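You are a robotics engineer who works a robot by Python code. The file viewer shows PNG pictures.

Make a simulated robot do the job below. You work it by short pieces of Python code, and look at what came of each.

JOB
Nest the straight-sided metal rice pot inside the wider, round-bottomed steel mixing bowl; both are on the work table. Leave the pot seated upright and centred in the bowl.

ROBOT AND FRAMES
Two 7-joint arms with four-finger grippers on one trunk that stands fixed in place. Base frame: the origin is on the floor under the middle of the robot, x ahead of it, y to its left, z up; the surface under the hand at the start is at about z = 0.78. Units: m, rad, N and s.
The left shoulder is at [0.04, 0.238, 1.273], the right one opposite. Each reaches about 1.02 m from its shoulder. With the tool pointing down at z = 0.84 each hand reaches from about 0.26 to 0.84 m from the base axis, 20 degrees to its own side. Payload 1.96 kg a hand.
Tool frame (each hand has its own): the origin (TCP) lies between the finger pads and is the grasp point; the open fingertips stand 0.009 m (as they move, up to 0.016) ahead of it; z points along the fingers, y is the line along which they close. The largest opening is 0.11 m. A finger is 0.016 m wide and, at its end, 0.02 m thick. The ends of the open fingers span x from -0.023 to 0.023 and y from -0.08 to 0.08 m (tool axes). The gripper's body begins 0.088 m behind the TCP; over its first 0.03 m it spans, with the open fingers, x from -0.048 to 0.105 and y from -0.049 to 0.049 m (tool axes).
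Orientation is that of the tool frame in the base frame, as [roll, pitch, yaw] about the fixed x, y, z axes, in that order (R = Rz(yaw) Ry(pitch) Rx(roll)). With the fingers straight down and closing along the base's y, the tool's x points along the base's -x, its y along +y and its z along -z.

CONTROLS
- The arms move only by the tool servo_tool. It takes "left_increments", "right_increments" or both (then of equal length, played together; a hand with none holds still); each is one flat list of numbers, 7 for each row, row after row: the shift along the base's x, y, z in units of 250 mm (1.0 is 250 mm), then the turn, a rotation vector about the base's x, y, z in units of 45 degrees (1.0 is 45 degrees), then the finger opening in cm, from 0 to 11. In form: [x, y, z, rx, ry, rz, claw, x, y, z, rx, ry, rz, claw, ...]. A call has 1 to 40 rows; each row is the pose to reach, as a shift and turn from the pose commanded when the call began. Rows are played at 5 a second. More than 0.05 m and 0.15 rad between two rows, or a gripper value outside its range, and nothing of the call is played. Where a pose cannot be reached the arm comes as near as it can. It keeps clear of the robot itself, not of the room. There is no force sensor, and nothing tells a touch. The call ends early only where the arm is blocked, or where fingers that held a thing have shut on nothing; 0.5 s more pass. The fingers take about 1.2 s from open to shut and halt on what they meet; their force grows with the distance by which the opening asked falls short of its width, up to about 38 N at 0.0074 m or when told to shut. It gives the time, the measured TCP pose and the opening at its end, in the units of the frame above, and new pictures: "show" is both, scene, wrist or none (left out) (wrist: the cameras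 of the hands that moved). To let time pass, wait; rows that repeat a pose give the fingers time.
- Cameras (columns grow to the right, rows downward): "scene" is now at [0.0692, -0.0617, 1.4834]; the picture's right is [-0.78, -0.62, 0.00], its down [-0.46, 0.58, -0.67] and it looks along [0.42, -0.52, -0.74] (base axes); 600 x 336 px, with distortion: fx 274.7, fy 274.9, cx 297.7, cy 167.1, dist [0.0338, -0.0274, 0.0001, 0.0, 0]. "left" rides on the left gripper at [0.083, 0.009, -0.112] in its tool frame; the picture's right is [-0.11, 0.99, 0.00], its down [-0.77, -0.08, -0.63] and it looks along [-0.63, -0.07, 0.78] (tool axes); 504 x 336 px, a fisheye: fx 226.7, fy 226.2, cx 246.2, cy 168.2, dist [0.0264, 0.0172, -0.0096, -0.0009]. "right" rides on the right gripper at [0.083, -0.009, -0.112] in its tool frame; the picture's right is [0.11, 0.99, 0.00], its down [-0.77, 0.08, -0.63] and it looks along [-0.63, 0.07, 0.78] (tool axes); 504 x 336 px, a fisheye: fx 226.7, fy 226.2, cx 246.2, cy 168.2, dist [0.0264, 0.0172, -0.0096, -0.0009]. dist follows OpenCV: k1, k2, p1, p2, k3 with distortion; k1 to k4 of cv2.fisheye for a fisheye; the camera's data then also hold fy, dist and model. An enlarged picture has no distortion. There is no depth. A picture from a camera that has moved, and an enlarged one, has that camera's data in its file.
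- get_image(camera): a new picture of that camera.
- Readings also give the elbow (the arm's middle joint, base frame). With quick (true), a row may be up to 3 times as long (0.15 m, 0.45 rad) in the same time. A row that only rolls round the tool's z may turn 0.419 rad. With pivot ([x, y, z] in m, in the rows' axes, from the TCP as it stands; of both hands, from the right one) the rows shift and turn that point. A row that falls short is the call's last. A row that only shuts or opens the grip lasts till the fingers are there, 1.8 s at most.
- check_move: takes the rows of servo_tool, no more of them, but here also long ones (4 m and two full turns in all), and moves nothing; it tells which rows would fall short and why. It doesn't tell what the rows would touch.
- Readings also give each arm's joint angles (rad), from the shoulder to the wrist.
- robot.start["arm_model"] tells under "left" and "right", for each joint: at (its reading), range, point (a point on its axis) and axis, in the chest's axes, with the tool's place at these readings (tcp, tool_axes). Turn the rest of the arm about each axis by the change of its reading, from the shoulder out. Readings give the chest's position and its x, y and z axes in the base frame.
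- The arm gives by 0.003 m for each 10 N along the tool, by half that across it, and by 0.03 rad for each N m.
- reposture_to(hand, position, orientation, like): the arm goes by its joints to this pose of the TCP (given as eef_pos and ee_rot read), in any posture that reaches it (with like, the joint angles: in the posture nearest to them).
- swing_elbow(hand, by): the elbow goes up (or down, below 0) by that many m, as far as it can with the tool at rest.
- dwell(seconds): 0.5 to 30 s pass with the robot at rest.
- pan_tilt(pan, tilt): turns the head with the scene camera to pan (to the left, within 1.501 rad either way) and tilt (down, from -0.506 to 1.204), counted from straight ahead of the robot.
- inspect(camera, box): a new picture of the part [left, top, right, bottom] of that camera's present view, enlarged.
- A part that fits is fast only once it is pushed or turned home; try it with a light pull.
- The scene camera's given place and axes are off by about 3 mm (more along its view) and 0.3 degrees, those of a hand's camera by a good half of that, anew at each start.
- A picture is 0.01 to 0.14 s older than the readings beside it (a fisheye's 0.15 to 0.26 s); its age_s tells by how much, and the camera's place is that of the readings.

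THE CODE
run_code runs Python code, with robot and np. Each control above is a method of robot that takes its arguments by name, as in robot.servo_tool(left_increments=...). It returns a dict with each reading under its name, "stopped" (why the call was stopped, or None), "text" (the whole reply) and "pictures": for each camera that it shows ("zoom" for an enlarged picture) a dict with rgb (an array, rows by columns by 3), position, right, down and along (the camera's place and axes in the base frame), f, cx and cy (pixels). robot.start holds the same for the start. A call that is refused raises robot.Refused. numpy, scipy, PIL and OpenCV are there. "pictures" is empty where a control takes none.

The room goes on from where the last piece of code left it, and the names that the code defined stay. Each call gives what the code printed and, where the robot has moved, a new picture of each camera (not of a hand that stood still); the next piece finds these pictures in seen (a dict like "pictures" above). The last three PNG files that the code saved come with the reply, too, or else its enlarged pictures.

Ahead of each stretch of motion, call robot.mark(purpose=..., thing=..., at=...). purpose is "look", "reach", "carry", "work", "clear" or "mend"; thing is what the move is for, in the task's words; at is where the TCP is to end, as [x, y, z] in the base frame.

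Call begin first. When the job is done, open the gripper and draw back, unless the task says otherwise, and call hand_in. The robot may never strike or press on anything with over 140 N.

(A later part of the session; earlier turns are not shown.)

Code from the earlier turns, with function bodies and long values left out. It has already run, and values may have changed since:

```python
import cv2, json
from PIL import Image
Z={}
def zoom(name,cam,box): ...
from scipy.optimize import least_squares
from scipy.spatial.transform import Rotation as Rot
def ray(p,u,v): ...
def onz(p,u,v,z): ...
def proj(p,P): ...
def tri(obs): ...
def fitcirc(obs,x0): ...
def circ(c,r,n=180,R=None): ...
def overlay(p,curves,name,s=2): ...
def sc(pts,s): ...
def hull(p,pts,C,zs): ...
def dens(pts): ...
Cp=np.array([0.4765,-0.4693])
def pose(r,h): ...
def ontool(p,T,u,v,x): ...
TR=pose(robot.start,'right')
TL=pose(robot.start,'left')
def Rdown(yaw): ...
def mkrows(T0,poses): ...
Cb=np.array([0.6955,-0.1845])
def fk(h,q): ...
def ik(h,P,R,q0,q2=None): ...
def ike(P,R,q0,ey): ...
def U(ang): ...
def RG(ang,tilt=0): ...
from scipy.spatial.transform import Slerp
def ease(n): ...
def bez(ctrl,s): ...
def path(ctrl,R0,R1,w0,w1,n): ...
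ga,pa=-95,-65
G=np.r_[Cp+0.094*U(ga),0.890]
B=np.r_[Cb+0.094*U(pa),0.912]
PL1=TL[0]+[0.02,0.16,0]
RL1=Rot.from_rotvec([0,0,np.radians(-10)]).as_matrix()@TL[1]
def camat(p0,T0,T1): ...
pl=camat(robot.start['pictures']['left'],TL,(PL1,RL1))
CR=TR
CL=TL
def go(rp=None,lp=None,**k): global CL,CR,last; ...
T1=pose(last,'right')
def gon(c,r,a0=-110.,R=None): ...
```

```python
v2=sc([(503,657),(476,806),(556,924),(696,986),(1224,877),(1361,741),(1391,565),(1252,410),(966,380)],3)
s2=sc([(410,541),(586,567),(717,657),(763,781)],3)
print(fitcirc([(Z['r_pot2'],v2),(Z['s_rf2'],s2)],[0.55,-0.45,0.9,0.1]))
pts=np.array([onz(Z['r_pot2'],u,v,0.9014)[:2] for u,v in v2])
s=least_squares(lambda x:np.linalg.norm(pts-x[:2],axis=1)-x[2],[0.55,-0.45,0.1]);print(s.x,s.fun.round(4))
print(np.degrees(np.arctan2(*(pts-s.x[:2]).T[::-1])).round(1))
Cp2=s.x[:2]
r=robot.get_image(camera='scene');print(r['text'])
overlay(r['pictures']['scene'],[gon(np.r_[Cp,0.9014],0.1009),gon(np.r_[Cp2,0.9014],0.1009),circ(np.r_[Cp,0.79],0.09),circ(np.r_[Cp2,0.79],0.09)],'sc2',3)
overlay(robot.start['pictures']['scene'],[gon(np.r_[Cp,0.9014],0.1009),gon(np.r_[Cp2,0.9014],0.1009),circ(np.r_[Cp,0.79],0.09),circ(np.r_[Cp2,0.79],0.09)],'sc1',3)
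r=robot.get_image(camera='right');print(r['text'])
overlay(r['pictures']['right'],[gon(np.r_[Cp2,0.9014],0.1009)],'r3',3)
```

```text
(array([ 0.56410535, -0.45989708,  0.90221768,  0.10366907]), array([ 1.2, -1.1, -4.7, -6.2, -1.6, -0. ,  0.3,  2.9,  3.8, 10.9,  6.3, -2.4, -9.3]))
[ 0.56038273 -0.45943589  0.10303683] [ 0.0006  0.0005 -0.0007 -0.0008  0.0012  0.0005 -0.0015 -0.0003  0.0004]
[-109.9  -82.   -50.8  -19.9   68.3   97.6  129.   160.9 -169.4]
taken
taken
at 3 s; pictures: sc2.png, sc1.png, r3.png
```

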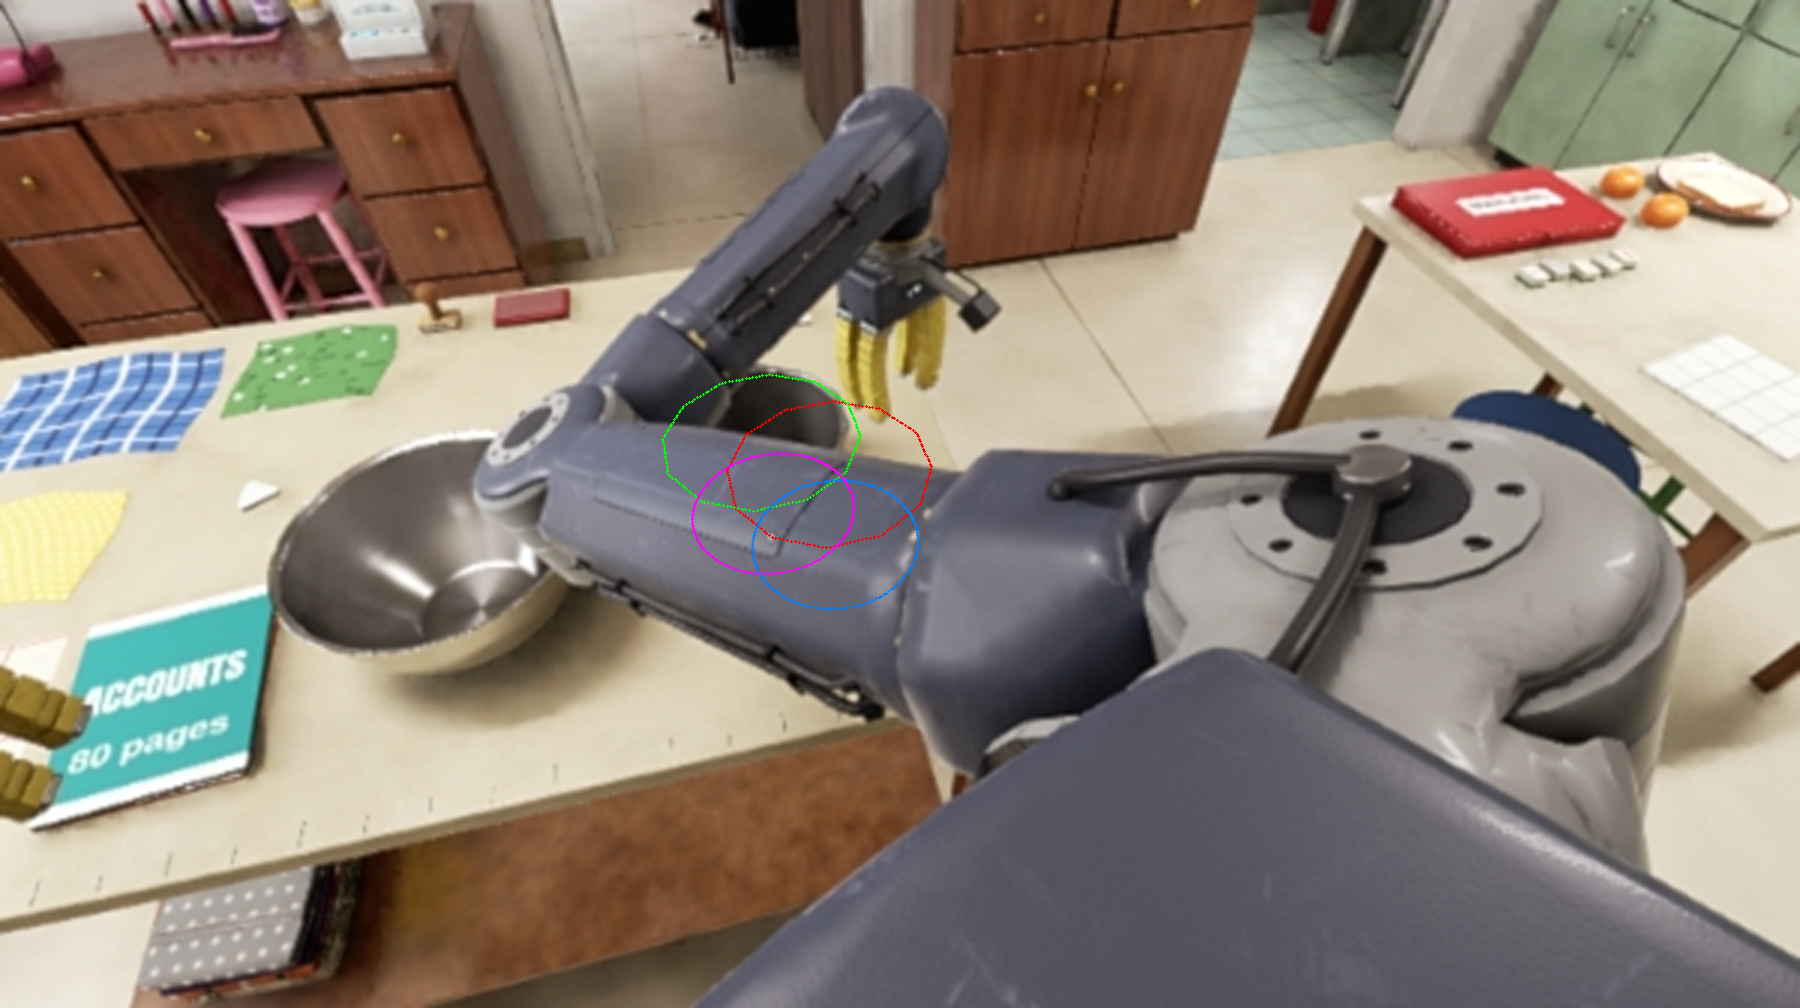

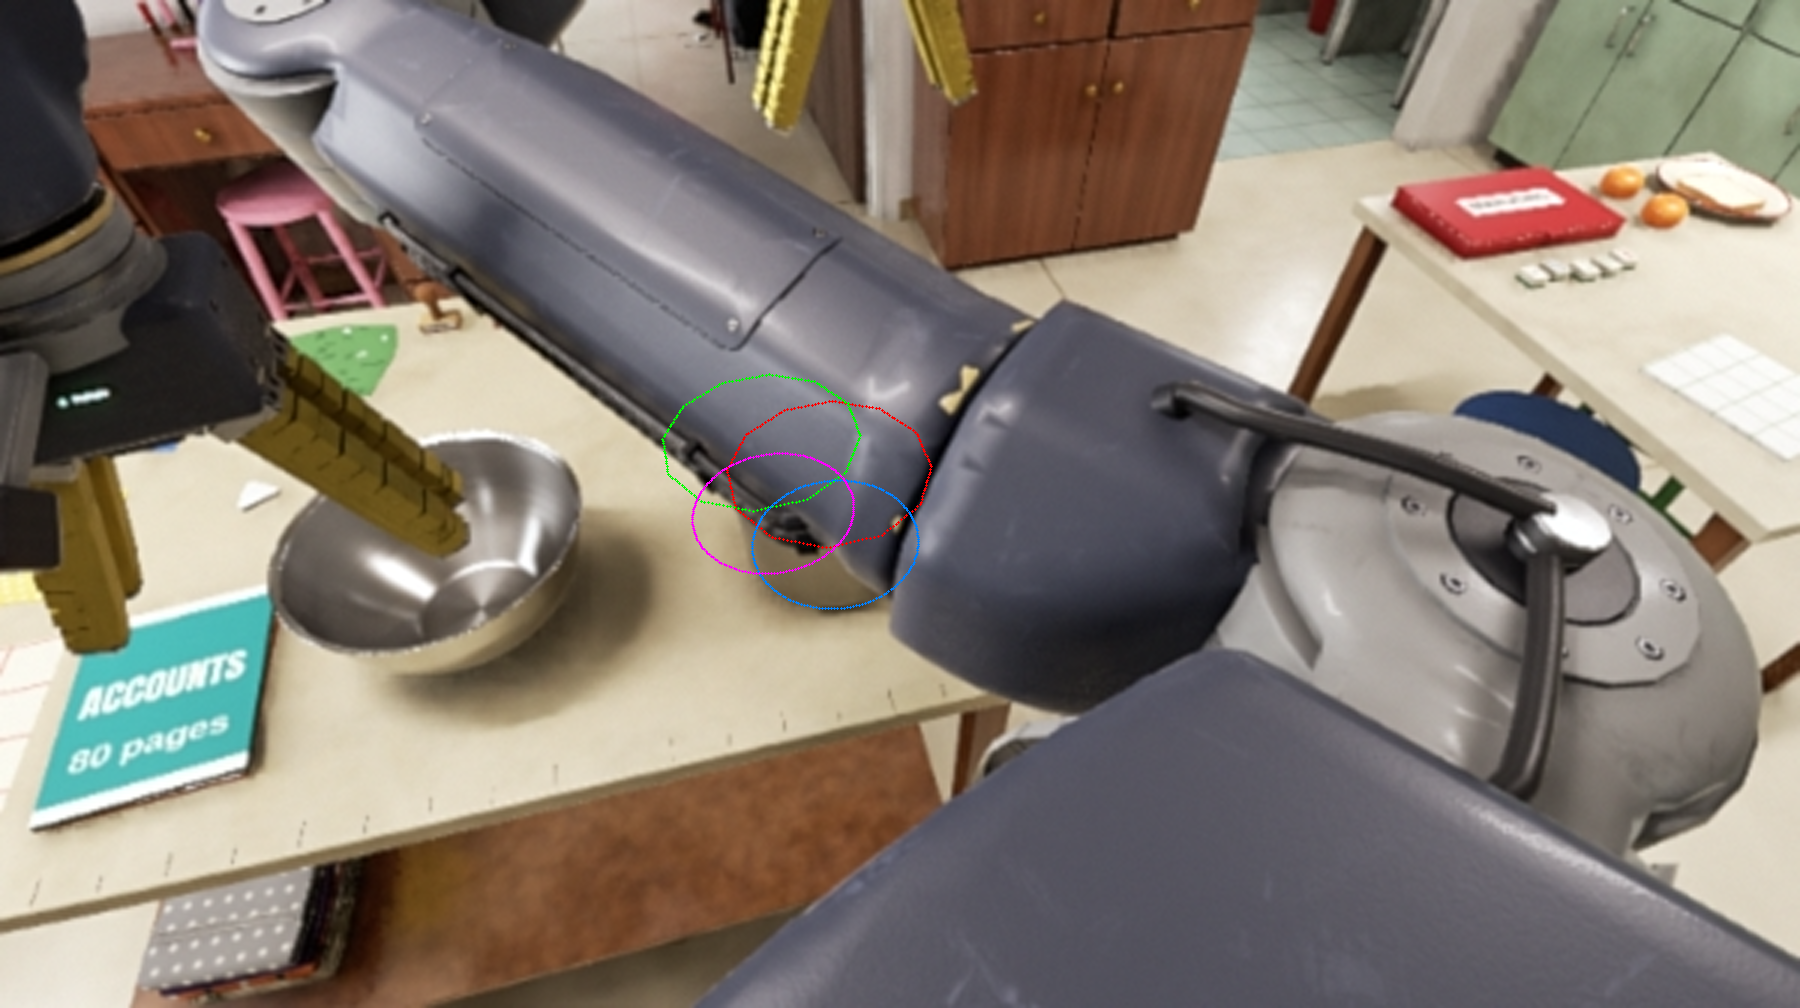

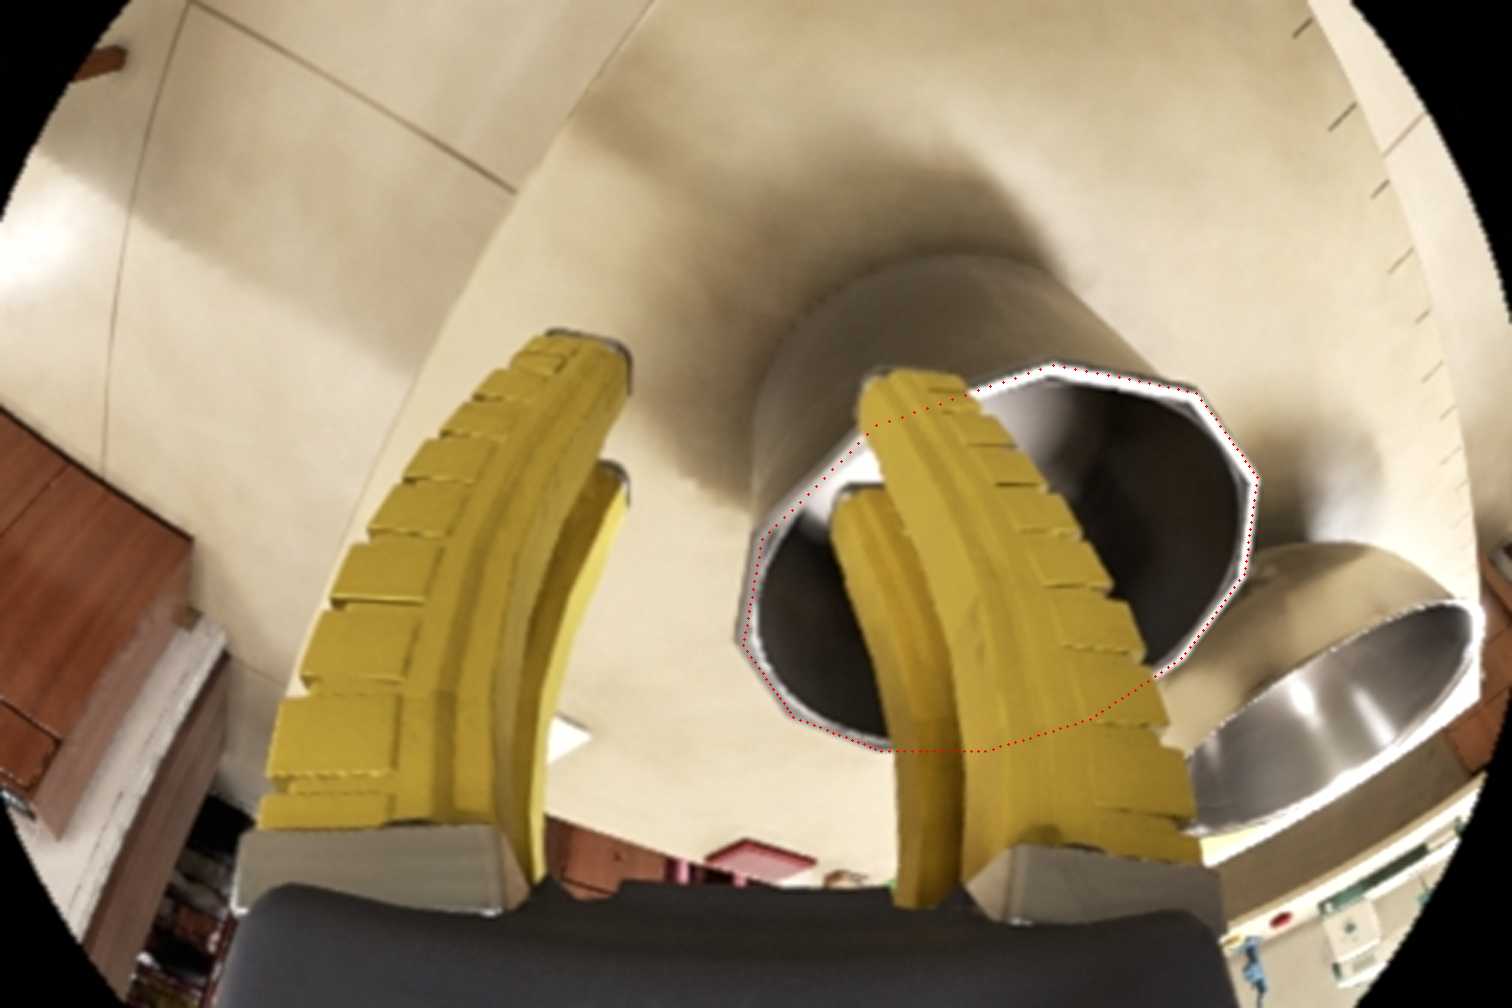

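```python
zoom('r_f','right',[70,95,230,300]);overlay(Z['r_f'],[],'r_f',3)
g=[]
for z in np.arange(-0.09,0.021,0.01): g.append(np.array([[0.023,y,z] for y in np.arange(-0.06,0.0001,0.001)]))
for y in np.arange(-0.06,0.001,0.01): g.append(np.array([[0.023,y,z] for z in np.arange(-0.09,0.0201,0.001)]))
g=np.concatenate(g)@T1[1].T+T1[0]
# rectified side view of the near fingers, 0.125 mm per px
def rect(p,T,x,name,yr=(-0.07,0.07),zr=(-0.1,0.03),res=0.000125):
    ys=np.arange(*yr,res);zs=np.arange(*zr,res);Y,Zz=np.meshgrid(ys,zs)
    P=np.stack([np.full(Y.size,x),Y.ravel(),Zz.ravel()],1)@T[1].T+T[0]
    uv=proj(p,P).astype(np.float32).reshape(*Y.shape,2)
    im=cv2.remap(p['rgb'],uv[...,0],uv[...,1],cv2.INTER_CUBIC).copy()
    st=int(round(0.01/res));im[::st,::4]=(255,0,0);im[::4,::st]=(255,0,0)
    im[int(round(-zr[0]/res)),:]=(0,0,255);im[:,int(round(-yr[0]/res))]=(0,0,255)
    Image.fromarray(im).save(name+'.png')
zoom('r_ff','right',[90,95,400,290]);rect(Z['r_ff'],T1,0.023,'rect')
zoom('r_b2','right',[400,180,480,260]);overlay(Z['r_b2'],[circ(np.r_[Cb,0.905],0.129)],'r_b2',3)
```

```text
r_f {'position': array([ 0.3849, -0.5636,  1.0589]), 'right': array([-0.0206,  0.9998, -0.0026]), 'down': array([0.7768, 0.0176, 0.6294]), 'along': array([ 0.6294,  0.011 , -0.777 ]), 'f': 406.0, 'cx': 490.4, 'cy': 168.1, 'age_s': 0.219, 'rgb': (504, 504, 3)}
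r_ff {'position': array([ 0.3849, -0.5636,  1.0589]), 'right': array([-0.0206,  0.9998, -0.0026]), 'down': array([0.7768, 0.0176, 0.6294]), 'along': array([ 0.6294,  0.011 , -0.777 ]), 'f': 281.9, 'cx': 254.5, 'cy': 207.9, 'age_s': 0.219, 'rgb': (504, 504, 3)}
r_b2 {'position': array([ 0.3849, -0.5636,  1.0589]), 'right': array([-0.0206,  0.9998, -0.0026]), 'down': array([0.7768, 0.0176, 0.6294]), 'along': array([ 0.6294,  0.011 , -0.777 ]), 'f': 557.1, 'cx': -440.7, 'cy': 49.1, 'age_s': 0.219, 'rgb': (504, 504, 3)}
at 3 s; pictures: r_ff.png, rect.png, r_b2.png
```

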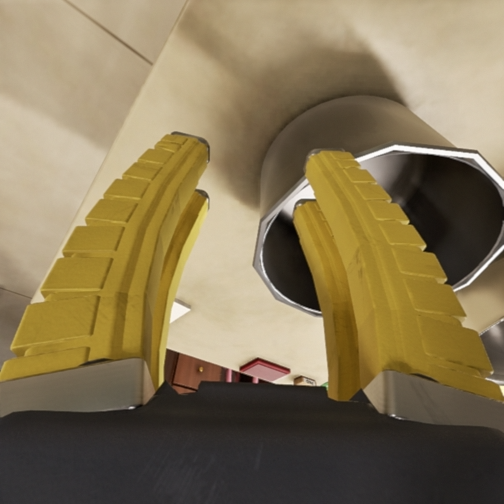

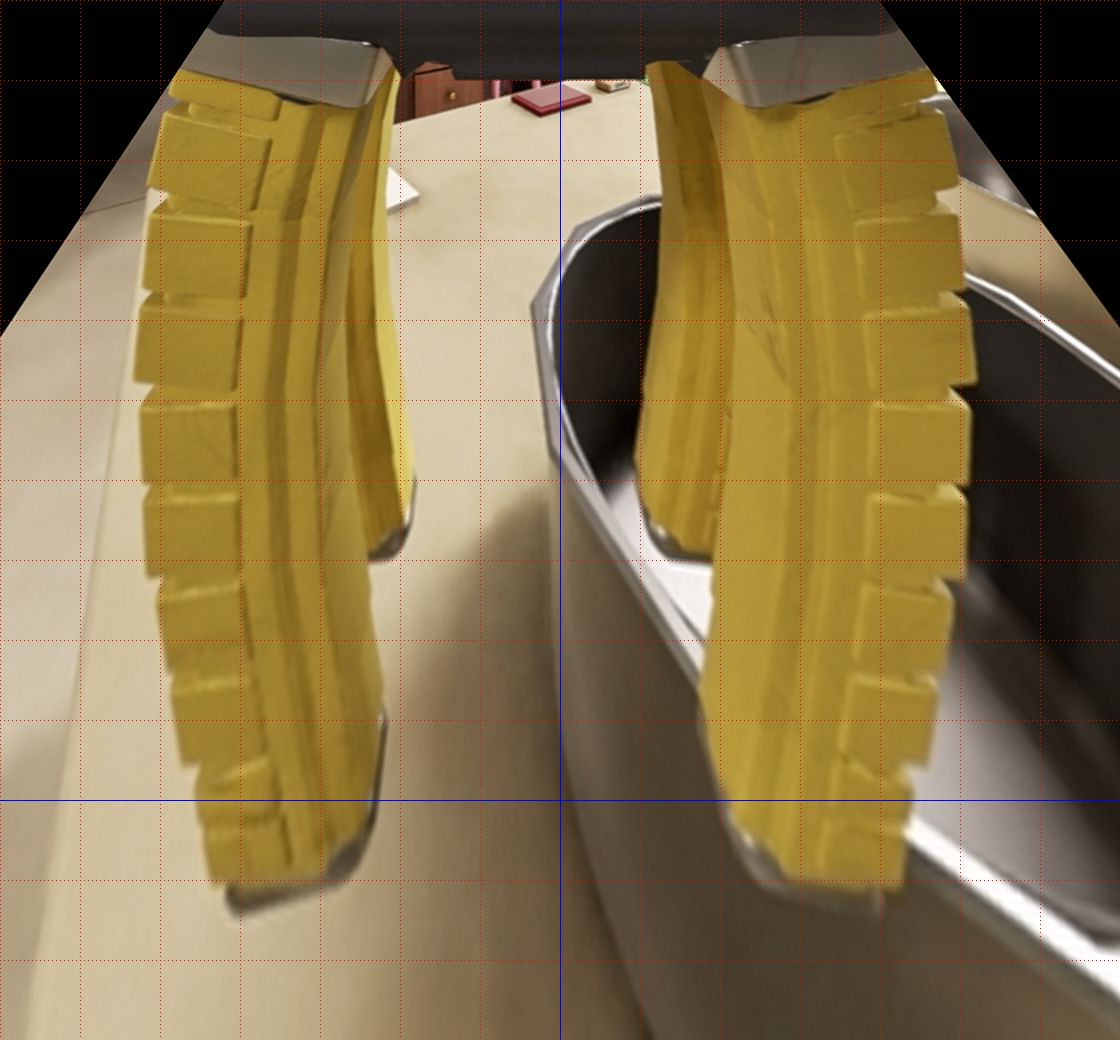

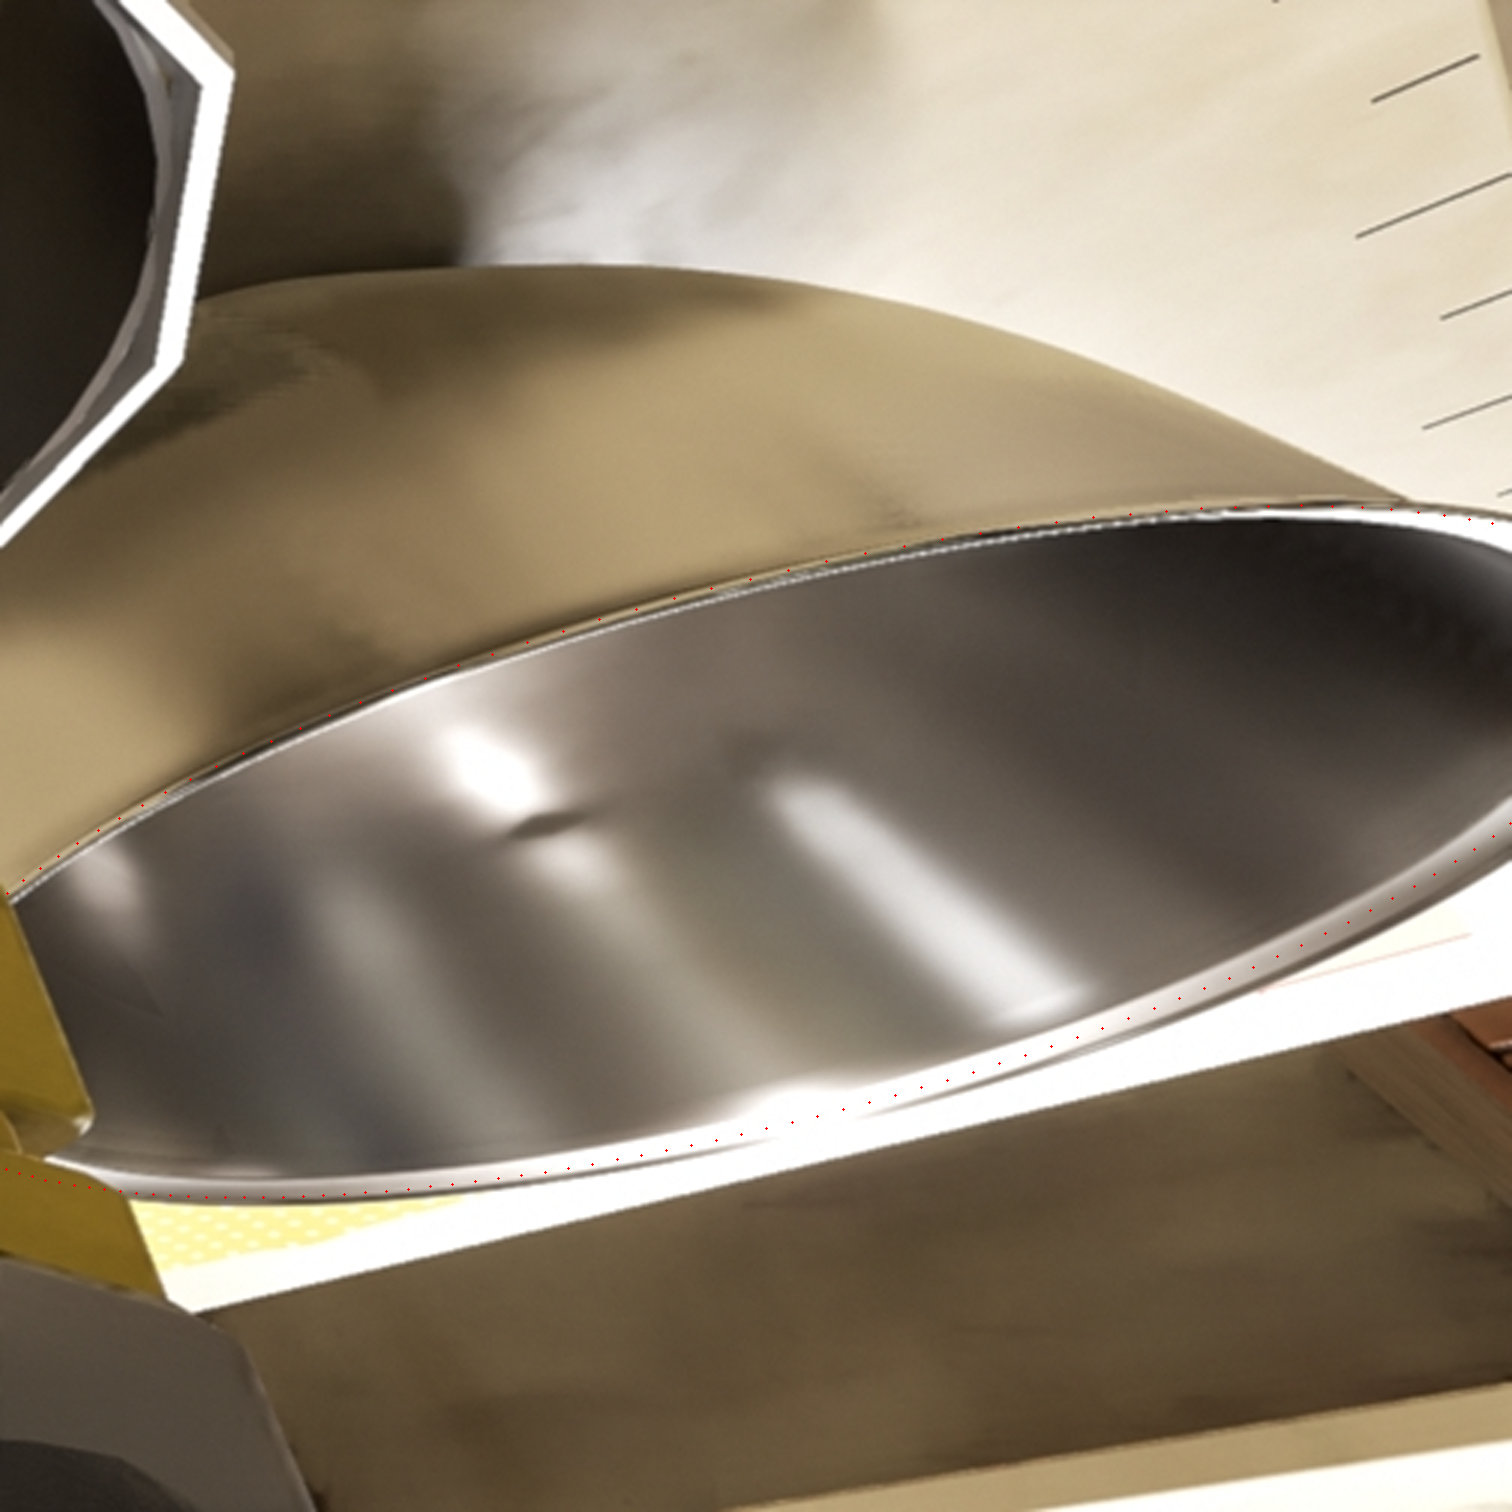

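```python
ie=sc([(512,780),(562,890),(700,963),(530,680),(1050,424),(1200,446),(1320,540),(1345,640),(1300,760),(1200,866)],3)
for z in [0.899,0.9014,0.903,0.905]:
    pts=np.array([onz(Z['r_pot2'],u,v,z)[:2] for u,v in ie])
    s=least_squares(lambda x:np.linalg.norm(pts-x[:2],axis=1)-x[2],[0.55,-0.45,0.1]);print(z,s.x.round(4),s.fun.round(4))
Cp2=np.array([0.5595,-0.4598])
zs=np.arange(0.775,0.83,0.005)
h=hull(Z['r_pot2'],dens(sc([(503,520),(525,420),(590,325),(700,255),(850,220),(940,232),(1010,265)],3)),Cp2,zs).min(1)
hb=hull(Z['r_b2'],dens(sc([(200,300),(300,279),(450,266),(600,264),(750,275),(900,301),(1050,343),(1200,402),(1380,485)],3)),Cb,zs).min(1)
print(np.c_[zs,h,hb].round(4))
zoom('l_bowl2','left',[175,145,300,245]);overlay(Z['l_bowl2'],[circ(np.r_[Cb,0.906],0.129),np.array([np.r_[Cb,0.783]])],'l_bowl2',2)
def tcp_for(C,ang,tilt,zc,r=0.093):
    R=RG(ang,tilt);return np.r_[C+r*U(ang),zc]-0.007*R[:,2],R
for pa in [-95,-80,-65]:
  for tilt in [-10,-18,-28]:
    G,Rg=tcp_for(Cp2,ga,-18,0.888);B,Rb=tcp_for(Cb,pa,tilt,0.912)
    ps=path([CR[0],G+[0,-0.015,0.06],G+[0,-0.015,0.06],G],CR[1],Rg,4.5,4.5,6)+path([G,G+[0,0,0.16]],Rg,RG(ga,tilt),0,0,4)+path([G+[0,0,0.16],B+[0,0,0.14]],RG(ga,tilt),Rb,0,0,14)+path([B+[0,0,0.14],B],Rb,Rb,0,0,5)+path([B,B+[0,-0.05,0.18]],Rb,Rb,0,0,4)
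    print(pa,tilt,robot.check_move(right_increments=mkrows(CR,ps))['text'])
```

```text
0.899 [ 0.5621 -0.4585  0.0946] [ 0.0004 -0.0006 -0.0017  0.0017 -0.0006  0.     -0.0007 -0.0007 -0.0003  0.0024]
0.9014 [ 0.5594 -0.4601  0.0931] [ 0.0004 -0.0006 -0.0016  0.0017 -0.0006  0.     -0.0007 -0.0007 -0.0003  0.0023]
0.903 [ 0.5576 -0.4611  0.0922] [ 0.0004 -0.0006 -0.0016  0.0017 -0.0006  0.     -0.0007 -0.0007 -0.0003  0.0023]
0.905 [ 0.5554 -0.4624  0.091 ] [ 0.0004 -0.0006 -0.0016  0.0016 -0.0006  0.     -0.0006 -0.0006 -0.0003  0.0023]
[[0.775  0.0886 0.0462]
 [0.78   0.0905 0.0529]
 [0.785  0.0921 0.0594]
 [0.79   0.093  0.0656]
 [0.795  0.0934 0.0716]
 [0.8    0.0938 0.0773]
 [0.805  0.0944 0.0827]
 [0.81   0.095  0.0877]
 [0.815  0.0958 0.0924]
 [0.82   0.0966 0.0968]
 [0.825  0.0975 0.1007]]
l_bowl2 {'position': array([0.3988, 0.1405, 1.2807]), 'right': array([0.7065, 0.7077, 0.0011]), 'down': array([ 0.5468, -0.5468,  0.6341]), 'along': array([ 0.4494, -0.4474, -0.7732]), 'f': 859.5, 'cx': 288.7, 'cy': 141.4, 'age_s': 0.197, 'rgb': (504, 504, 3)}
-95 -10 every row is in reach
-95 -18 every row is in reach
-95 -28 every row is in reach
-80 -10 every row is in reach
-80 -18 every row is in reach
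-80 -28 every row is in reach
-65 -10 every row is in reach
-65 -18 every row is in reach
-65 -28 every row is in reach
at 3 s; pictures: scene, l_bowl2.png
```

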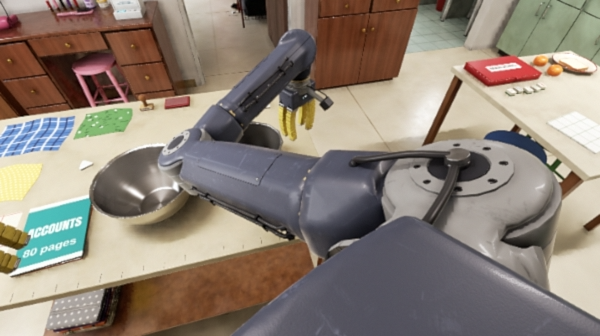

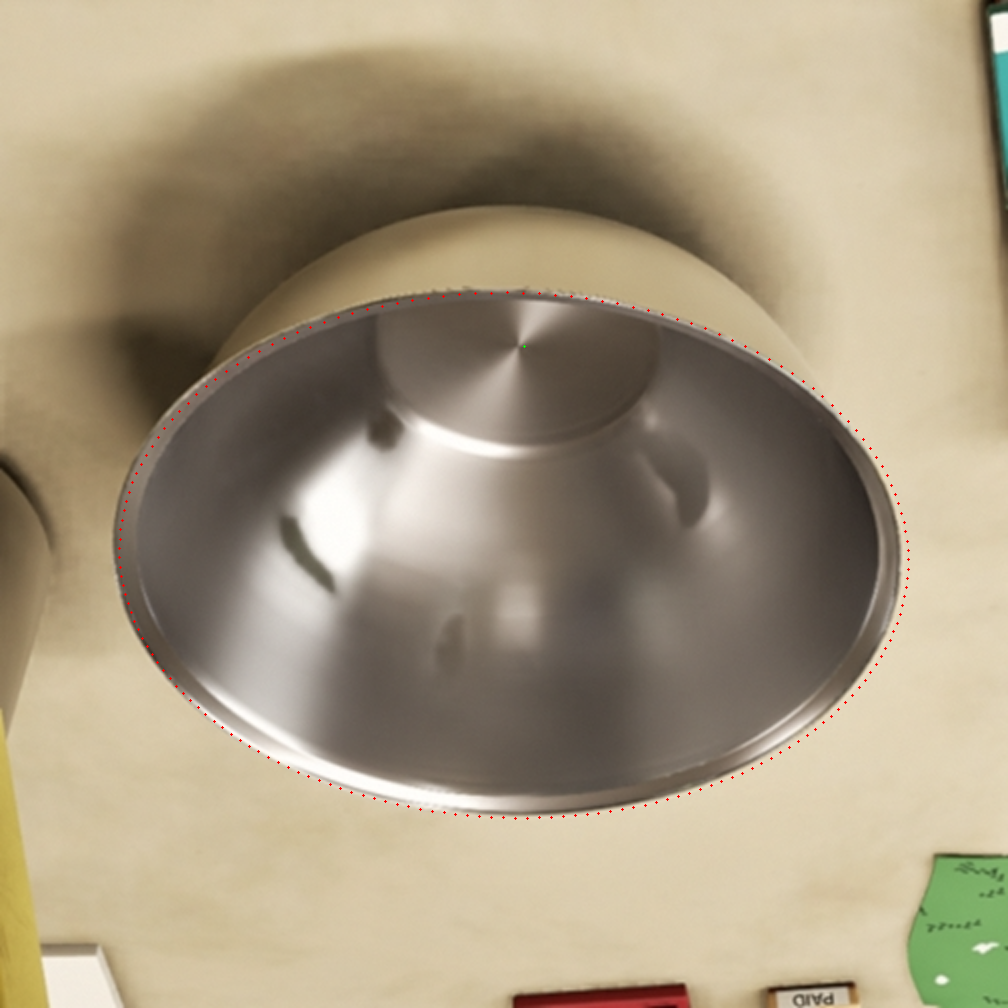

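```python
Cp2=np.array([0.5594,-0.4601])
G,Rg=tcp_for(Cp2,ga,-18,0.883,r=0.0925)
robot.mark(purpose='reach',thing='metal rice pot',at=[float(x) for x in G])
ps=path([CR[0],G+[0,-0.008,0.068],G+[0,-0.008,0.068],G],CR[1],Rg,4.5,4.5,8)
print(np.array([p[0] for p in ps]).round(3))
go(ps)
T2=pose(last,'right')
zoom('r_ff','right',[90,60,400,290]);rect(Z['r_ff'],T2,0.023,'rect');overlay(Z['r_ff'],[gon(np.r_[Cp2,0.9014],0.102),circ(np.r_[Cp2,0.9014],0.0931)],'r_ff',2)
```

```text
[[ 0.473 -0.563  0.95 ]
 [ 0.488 -0.563  0.952]
 [ 0.51  -0.563  0.953]
 [ 0.536 -0.562  0.951]
 [ 0.55  -0.559  0.931]
 [ 0.551 -0.557  0.909]
 [ 0.551 -0.555  0.895]
 [ 0.551 -0.554  0.89 ]]
clock: 4.9
left_eef_pos: [0.4593, 0.0819, 1.1696]
left_ee_rot: [3.141, 0.003, 2.466]
left_width: 0.1097
left_joint angles: [2.061, 0.49, -1.822, 2.079, -1.682, 1.625, -2.81]
left_elbow: [0.4005, 0.4176, 1.4582]
right_eef_pos: [0.5504, -0.5561, 0.89]
right_ee_rot: [2.827, 0.004, 3.055]
right_width: 0.0446
right_joint angles: [1.162, 0.054, 1.442, 1.353, 1.126, 2.487, 0.904]
right_elbow: [0.4474, -0.2934, 1.102]
right joints allow a turn about the tool's z of: [2.269, -4.538]
chest position: [-0.0009, -0.0001, 1.2731]
chest axes: [[1.0, 0.0, 0.0], [0.0, 1.0, -0.0001], [0.0, 0.0001, 1.0]]
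head pan, tilt: [-0.897, 0.834]
r_ff {'position': array([ 0.4628, -0.5919,  0.993 ]), 'right': array([-0.0234,  0.9511,  0.3077]), 'down': array([ 0.7559, -0.1846,  0.6281]), 'along': array([ 0.6543,  0.2473, -0.7147]), 'f': 281.9, 'cx': 254.5, 'cy': 238.5, 'age_s': 0.227, 'rgb': (504, 504, 3)}
at 5 s; pictures: scene, right, rect.png, r_ff.png
```

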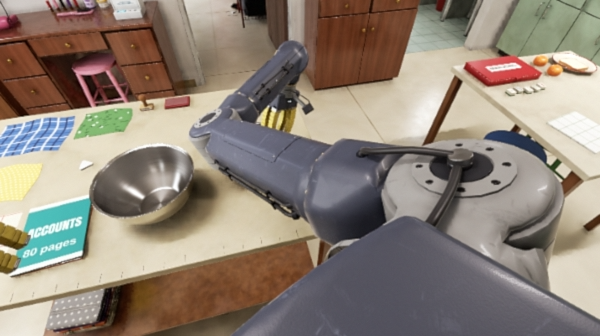

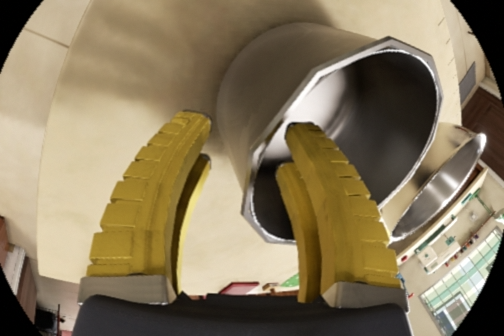

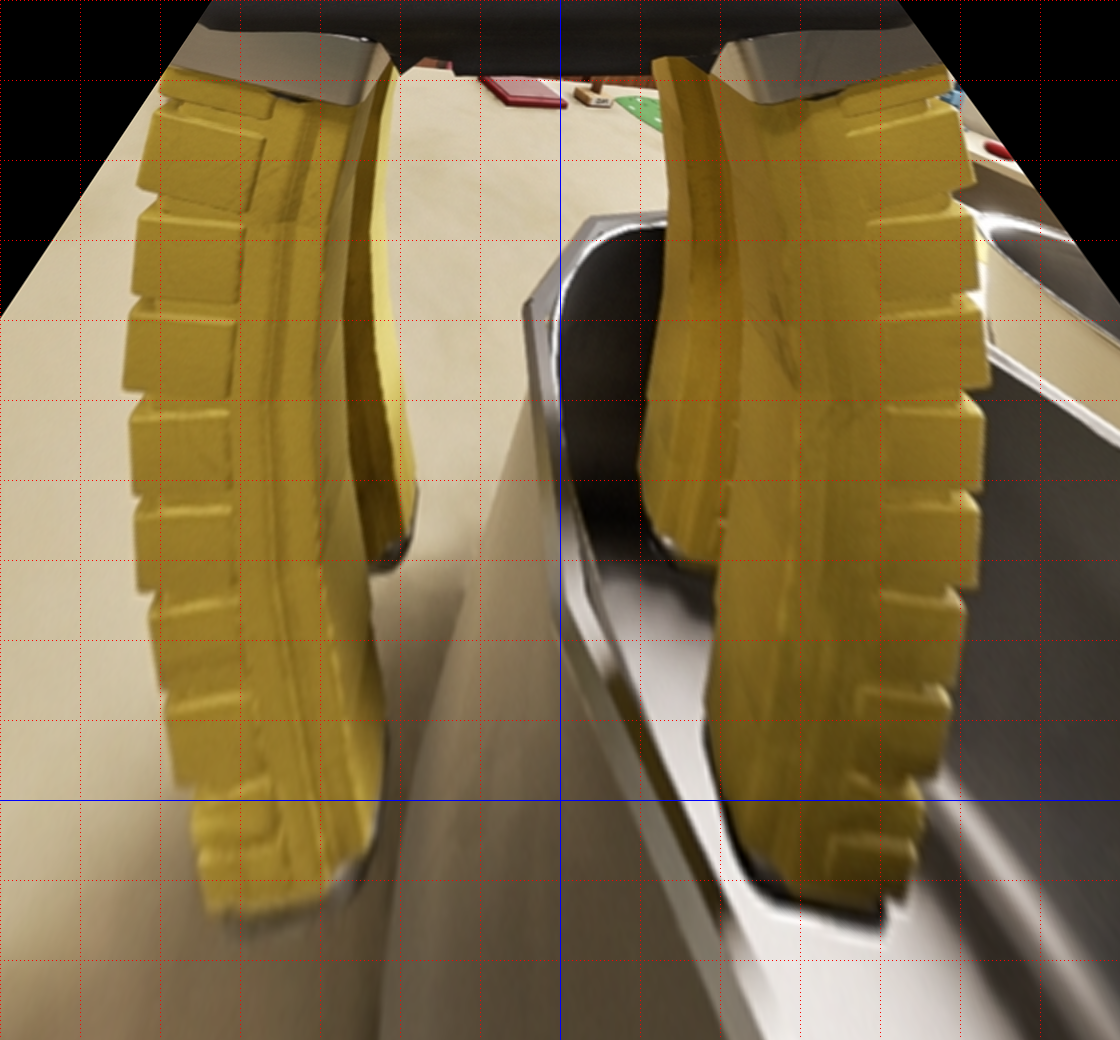

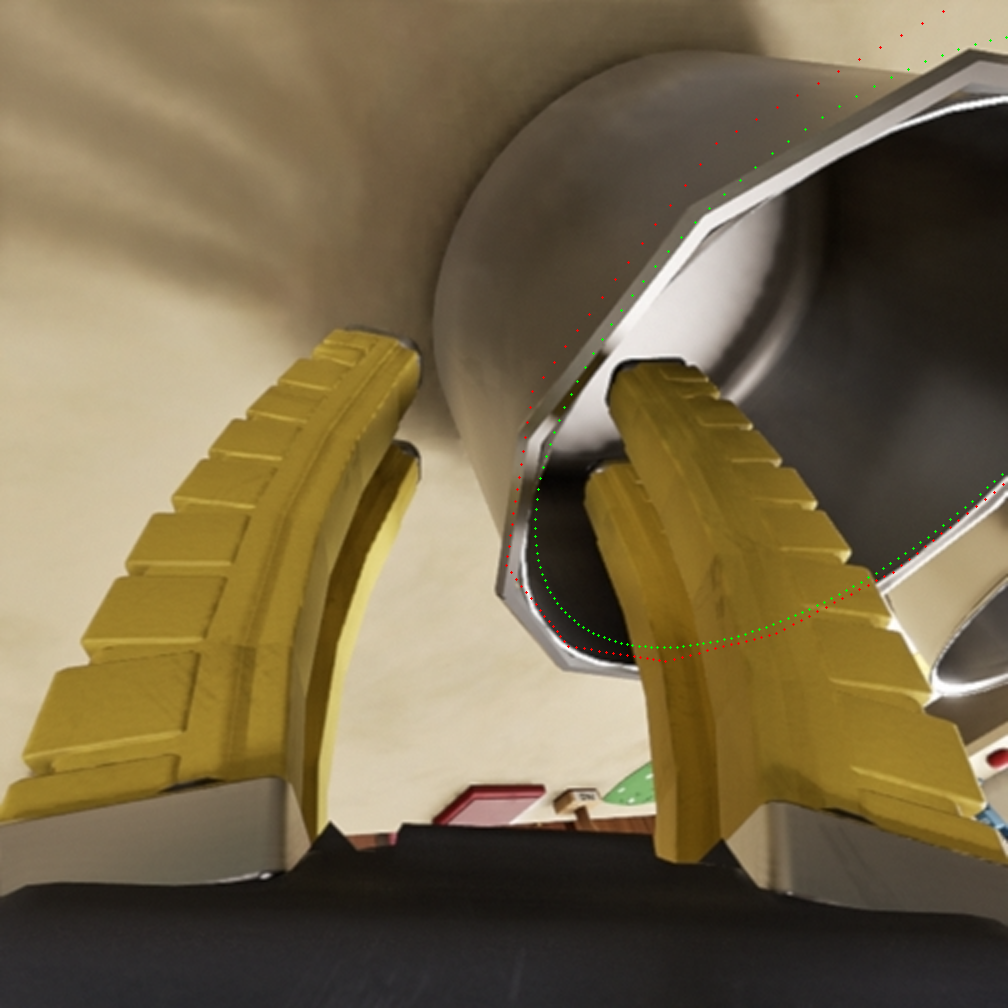

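```python
r=robot.get_image(camera='right');pw=r['pictures']['right'];print(pw['age_s'],pw['position'])
v3=sc([(521,438),(497,594),(557,668),(693,205),(970,49)],2);a3=[-110,-80,-50,-140,-170]
pts=np.array([onz(Z['r_ff'],u,v,0.9014)[:2] for u,v in v3]);print(pts-np.array([0.1025*U(a) for a in a3]))
s=least_squares(lambda x:np.linalg.norm(pts-x[:2],axis=1)-x[2],[0.55,-0.45,0.1]);print(s.x.round(4),s.fun.round(4),np.degrees(np.arctan2(*(pts-s.x[:2]).T[::-1])).round(1))
overlay(pw,[gon(np.r_[s.x[:2],0.9014],0.1025),circ(np.r_[s.x[:2],0.9014],0.0931),circ(np.r_[Cb,0.906],0.129)],'r4',3)
```

```text
0.227 [ 0.4628 -0.5919  0.993 ]
[[ 0.57100573 -0.46153923]
 [ 0.570545   -0.46184439]
 [ 0.5713946  -0.46243273]
 [ 0.56938794 -0.46155654]
 [ 0.56965188 -0.46072029]]
[ 0.5712 -0.4599  0.1044] [-0.0003 -0.0001  0.0001  0.0005 -0.0002] [-109.8  -80.6  -50.8 -139.9 -169.7]
at 5 s; pictures: r4.png
```

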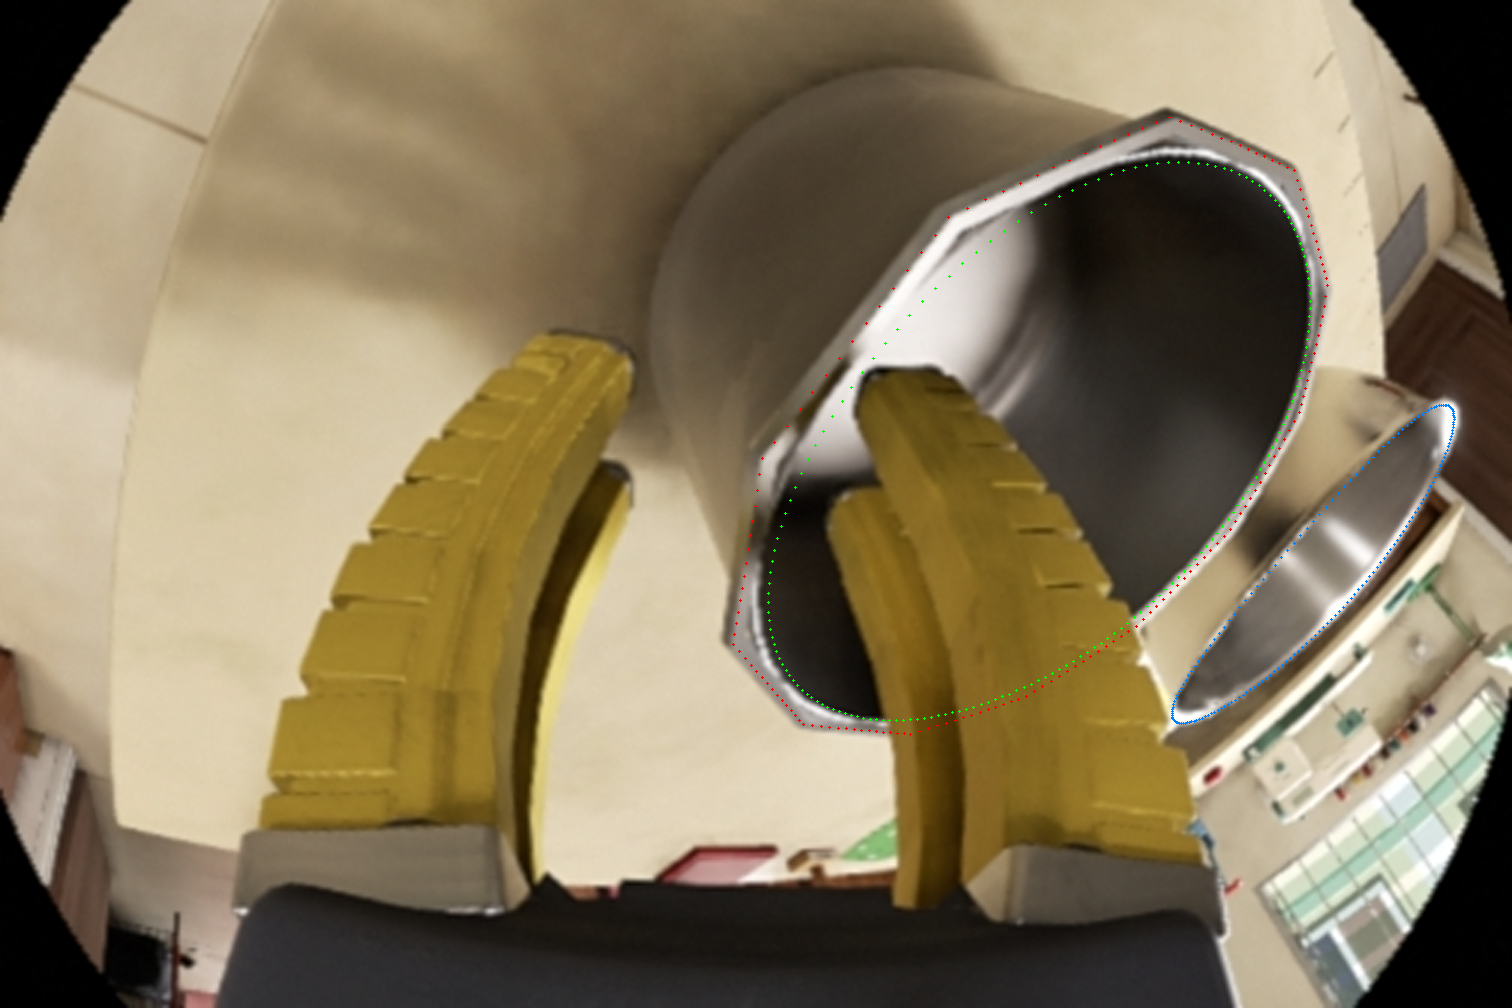

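```python
Cp3=np.array([0.5698,-0.4615])
G,Rg=tcp_for(Cp3,ga,-18,0.883,r=0.0925)
robot.mark(purpose='reach',thing='metal rice pot',at=[float(x) for x in G])
go([((G+CR[0])/2,Rg,3.6),(G,Rg,2.6),(G,Rg,0),(G,Rg,0)])
T3=pose(last,'right')
zoom('r_ff','right',[90,60,400,290]);rect(Z['r_ff'],T3,0.023,'rect');overlay(Z['r_ff'],[gon(np.r_[Cp3,0.9025],0.102),circ(np.r_[Cp3,0.9025],0.0931)],'r_ff',2)
```

```text
clock: 6.8
left_eef_pos: [0.4593, 0.0819, 1.1696]
left_ee_rot: [3.141, 0.003, 2.466]
left_width: 0.1097
left_joint angles: [2.061, 0.49, -1.822, 2.079, -1.682, 1.625, -2.81]
left_elbow: [0.4005, 0.4176, 1.4582]
right_eef_pos: [0.5613, -0.5554, 0.8895]
right_ee_rot: [2.829, 0.005, 3.053]
right_width: 0.0008
right_joint angles: [1.155, 0.065, 1.415, 1.311, 1.152, 2.487, 0.946]
right_elbow: [0.4426, -0.2996, 1.0981]
right joints allow a turn about the tool's z of: [2.269, -4.538]
chest position: [-0.0009, -0.0001, 1.2731]
chest axes: [[1.0, 0.0, 0.0], [0.0, 1.0, -0.0001], [0.0, 0.0001, 1.0]]
head pan, tilt: [-0.897, 0.834]
r_ff {'position': array([ 0.4744, -0.5923,  0.9927]), 'right': array([-0.0241,  0.9523,  0.3042]), 'down': array([ 0.7575, -0.1812,  0.6272]), 'along': array([ 0.6524,  0.2455, -0.717 ]), 'f': 281.9, 'cx': 254.5, 'cy': 238.5, 'age_s': 0.225, 'rgb': (504, 504, 3)}
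at 7 s; pictures: scene, right, rect.png, r_ff.png
```

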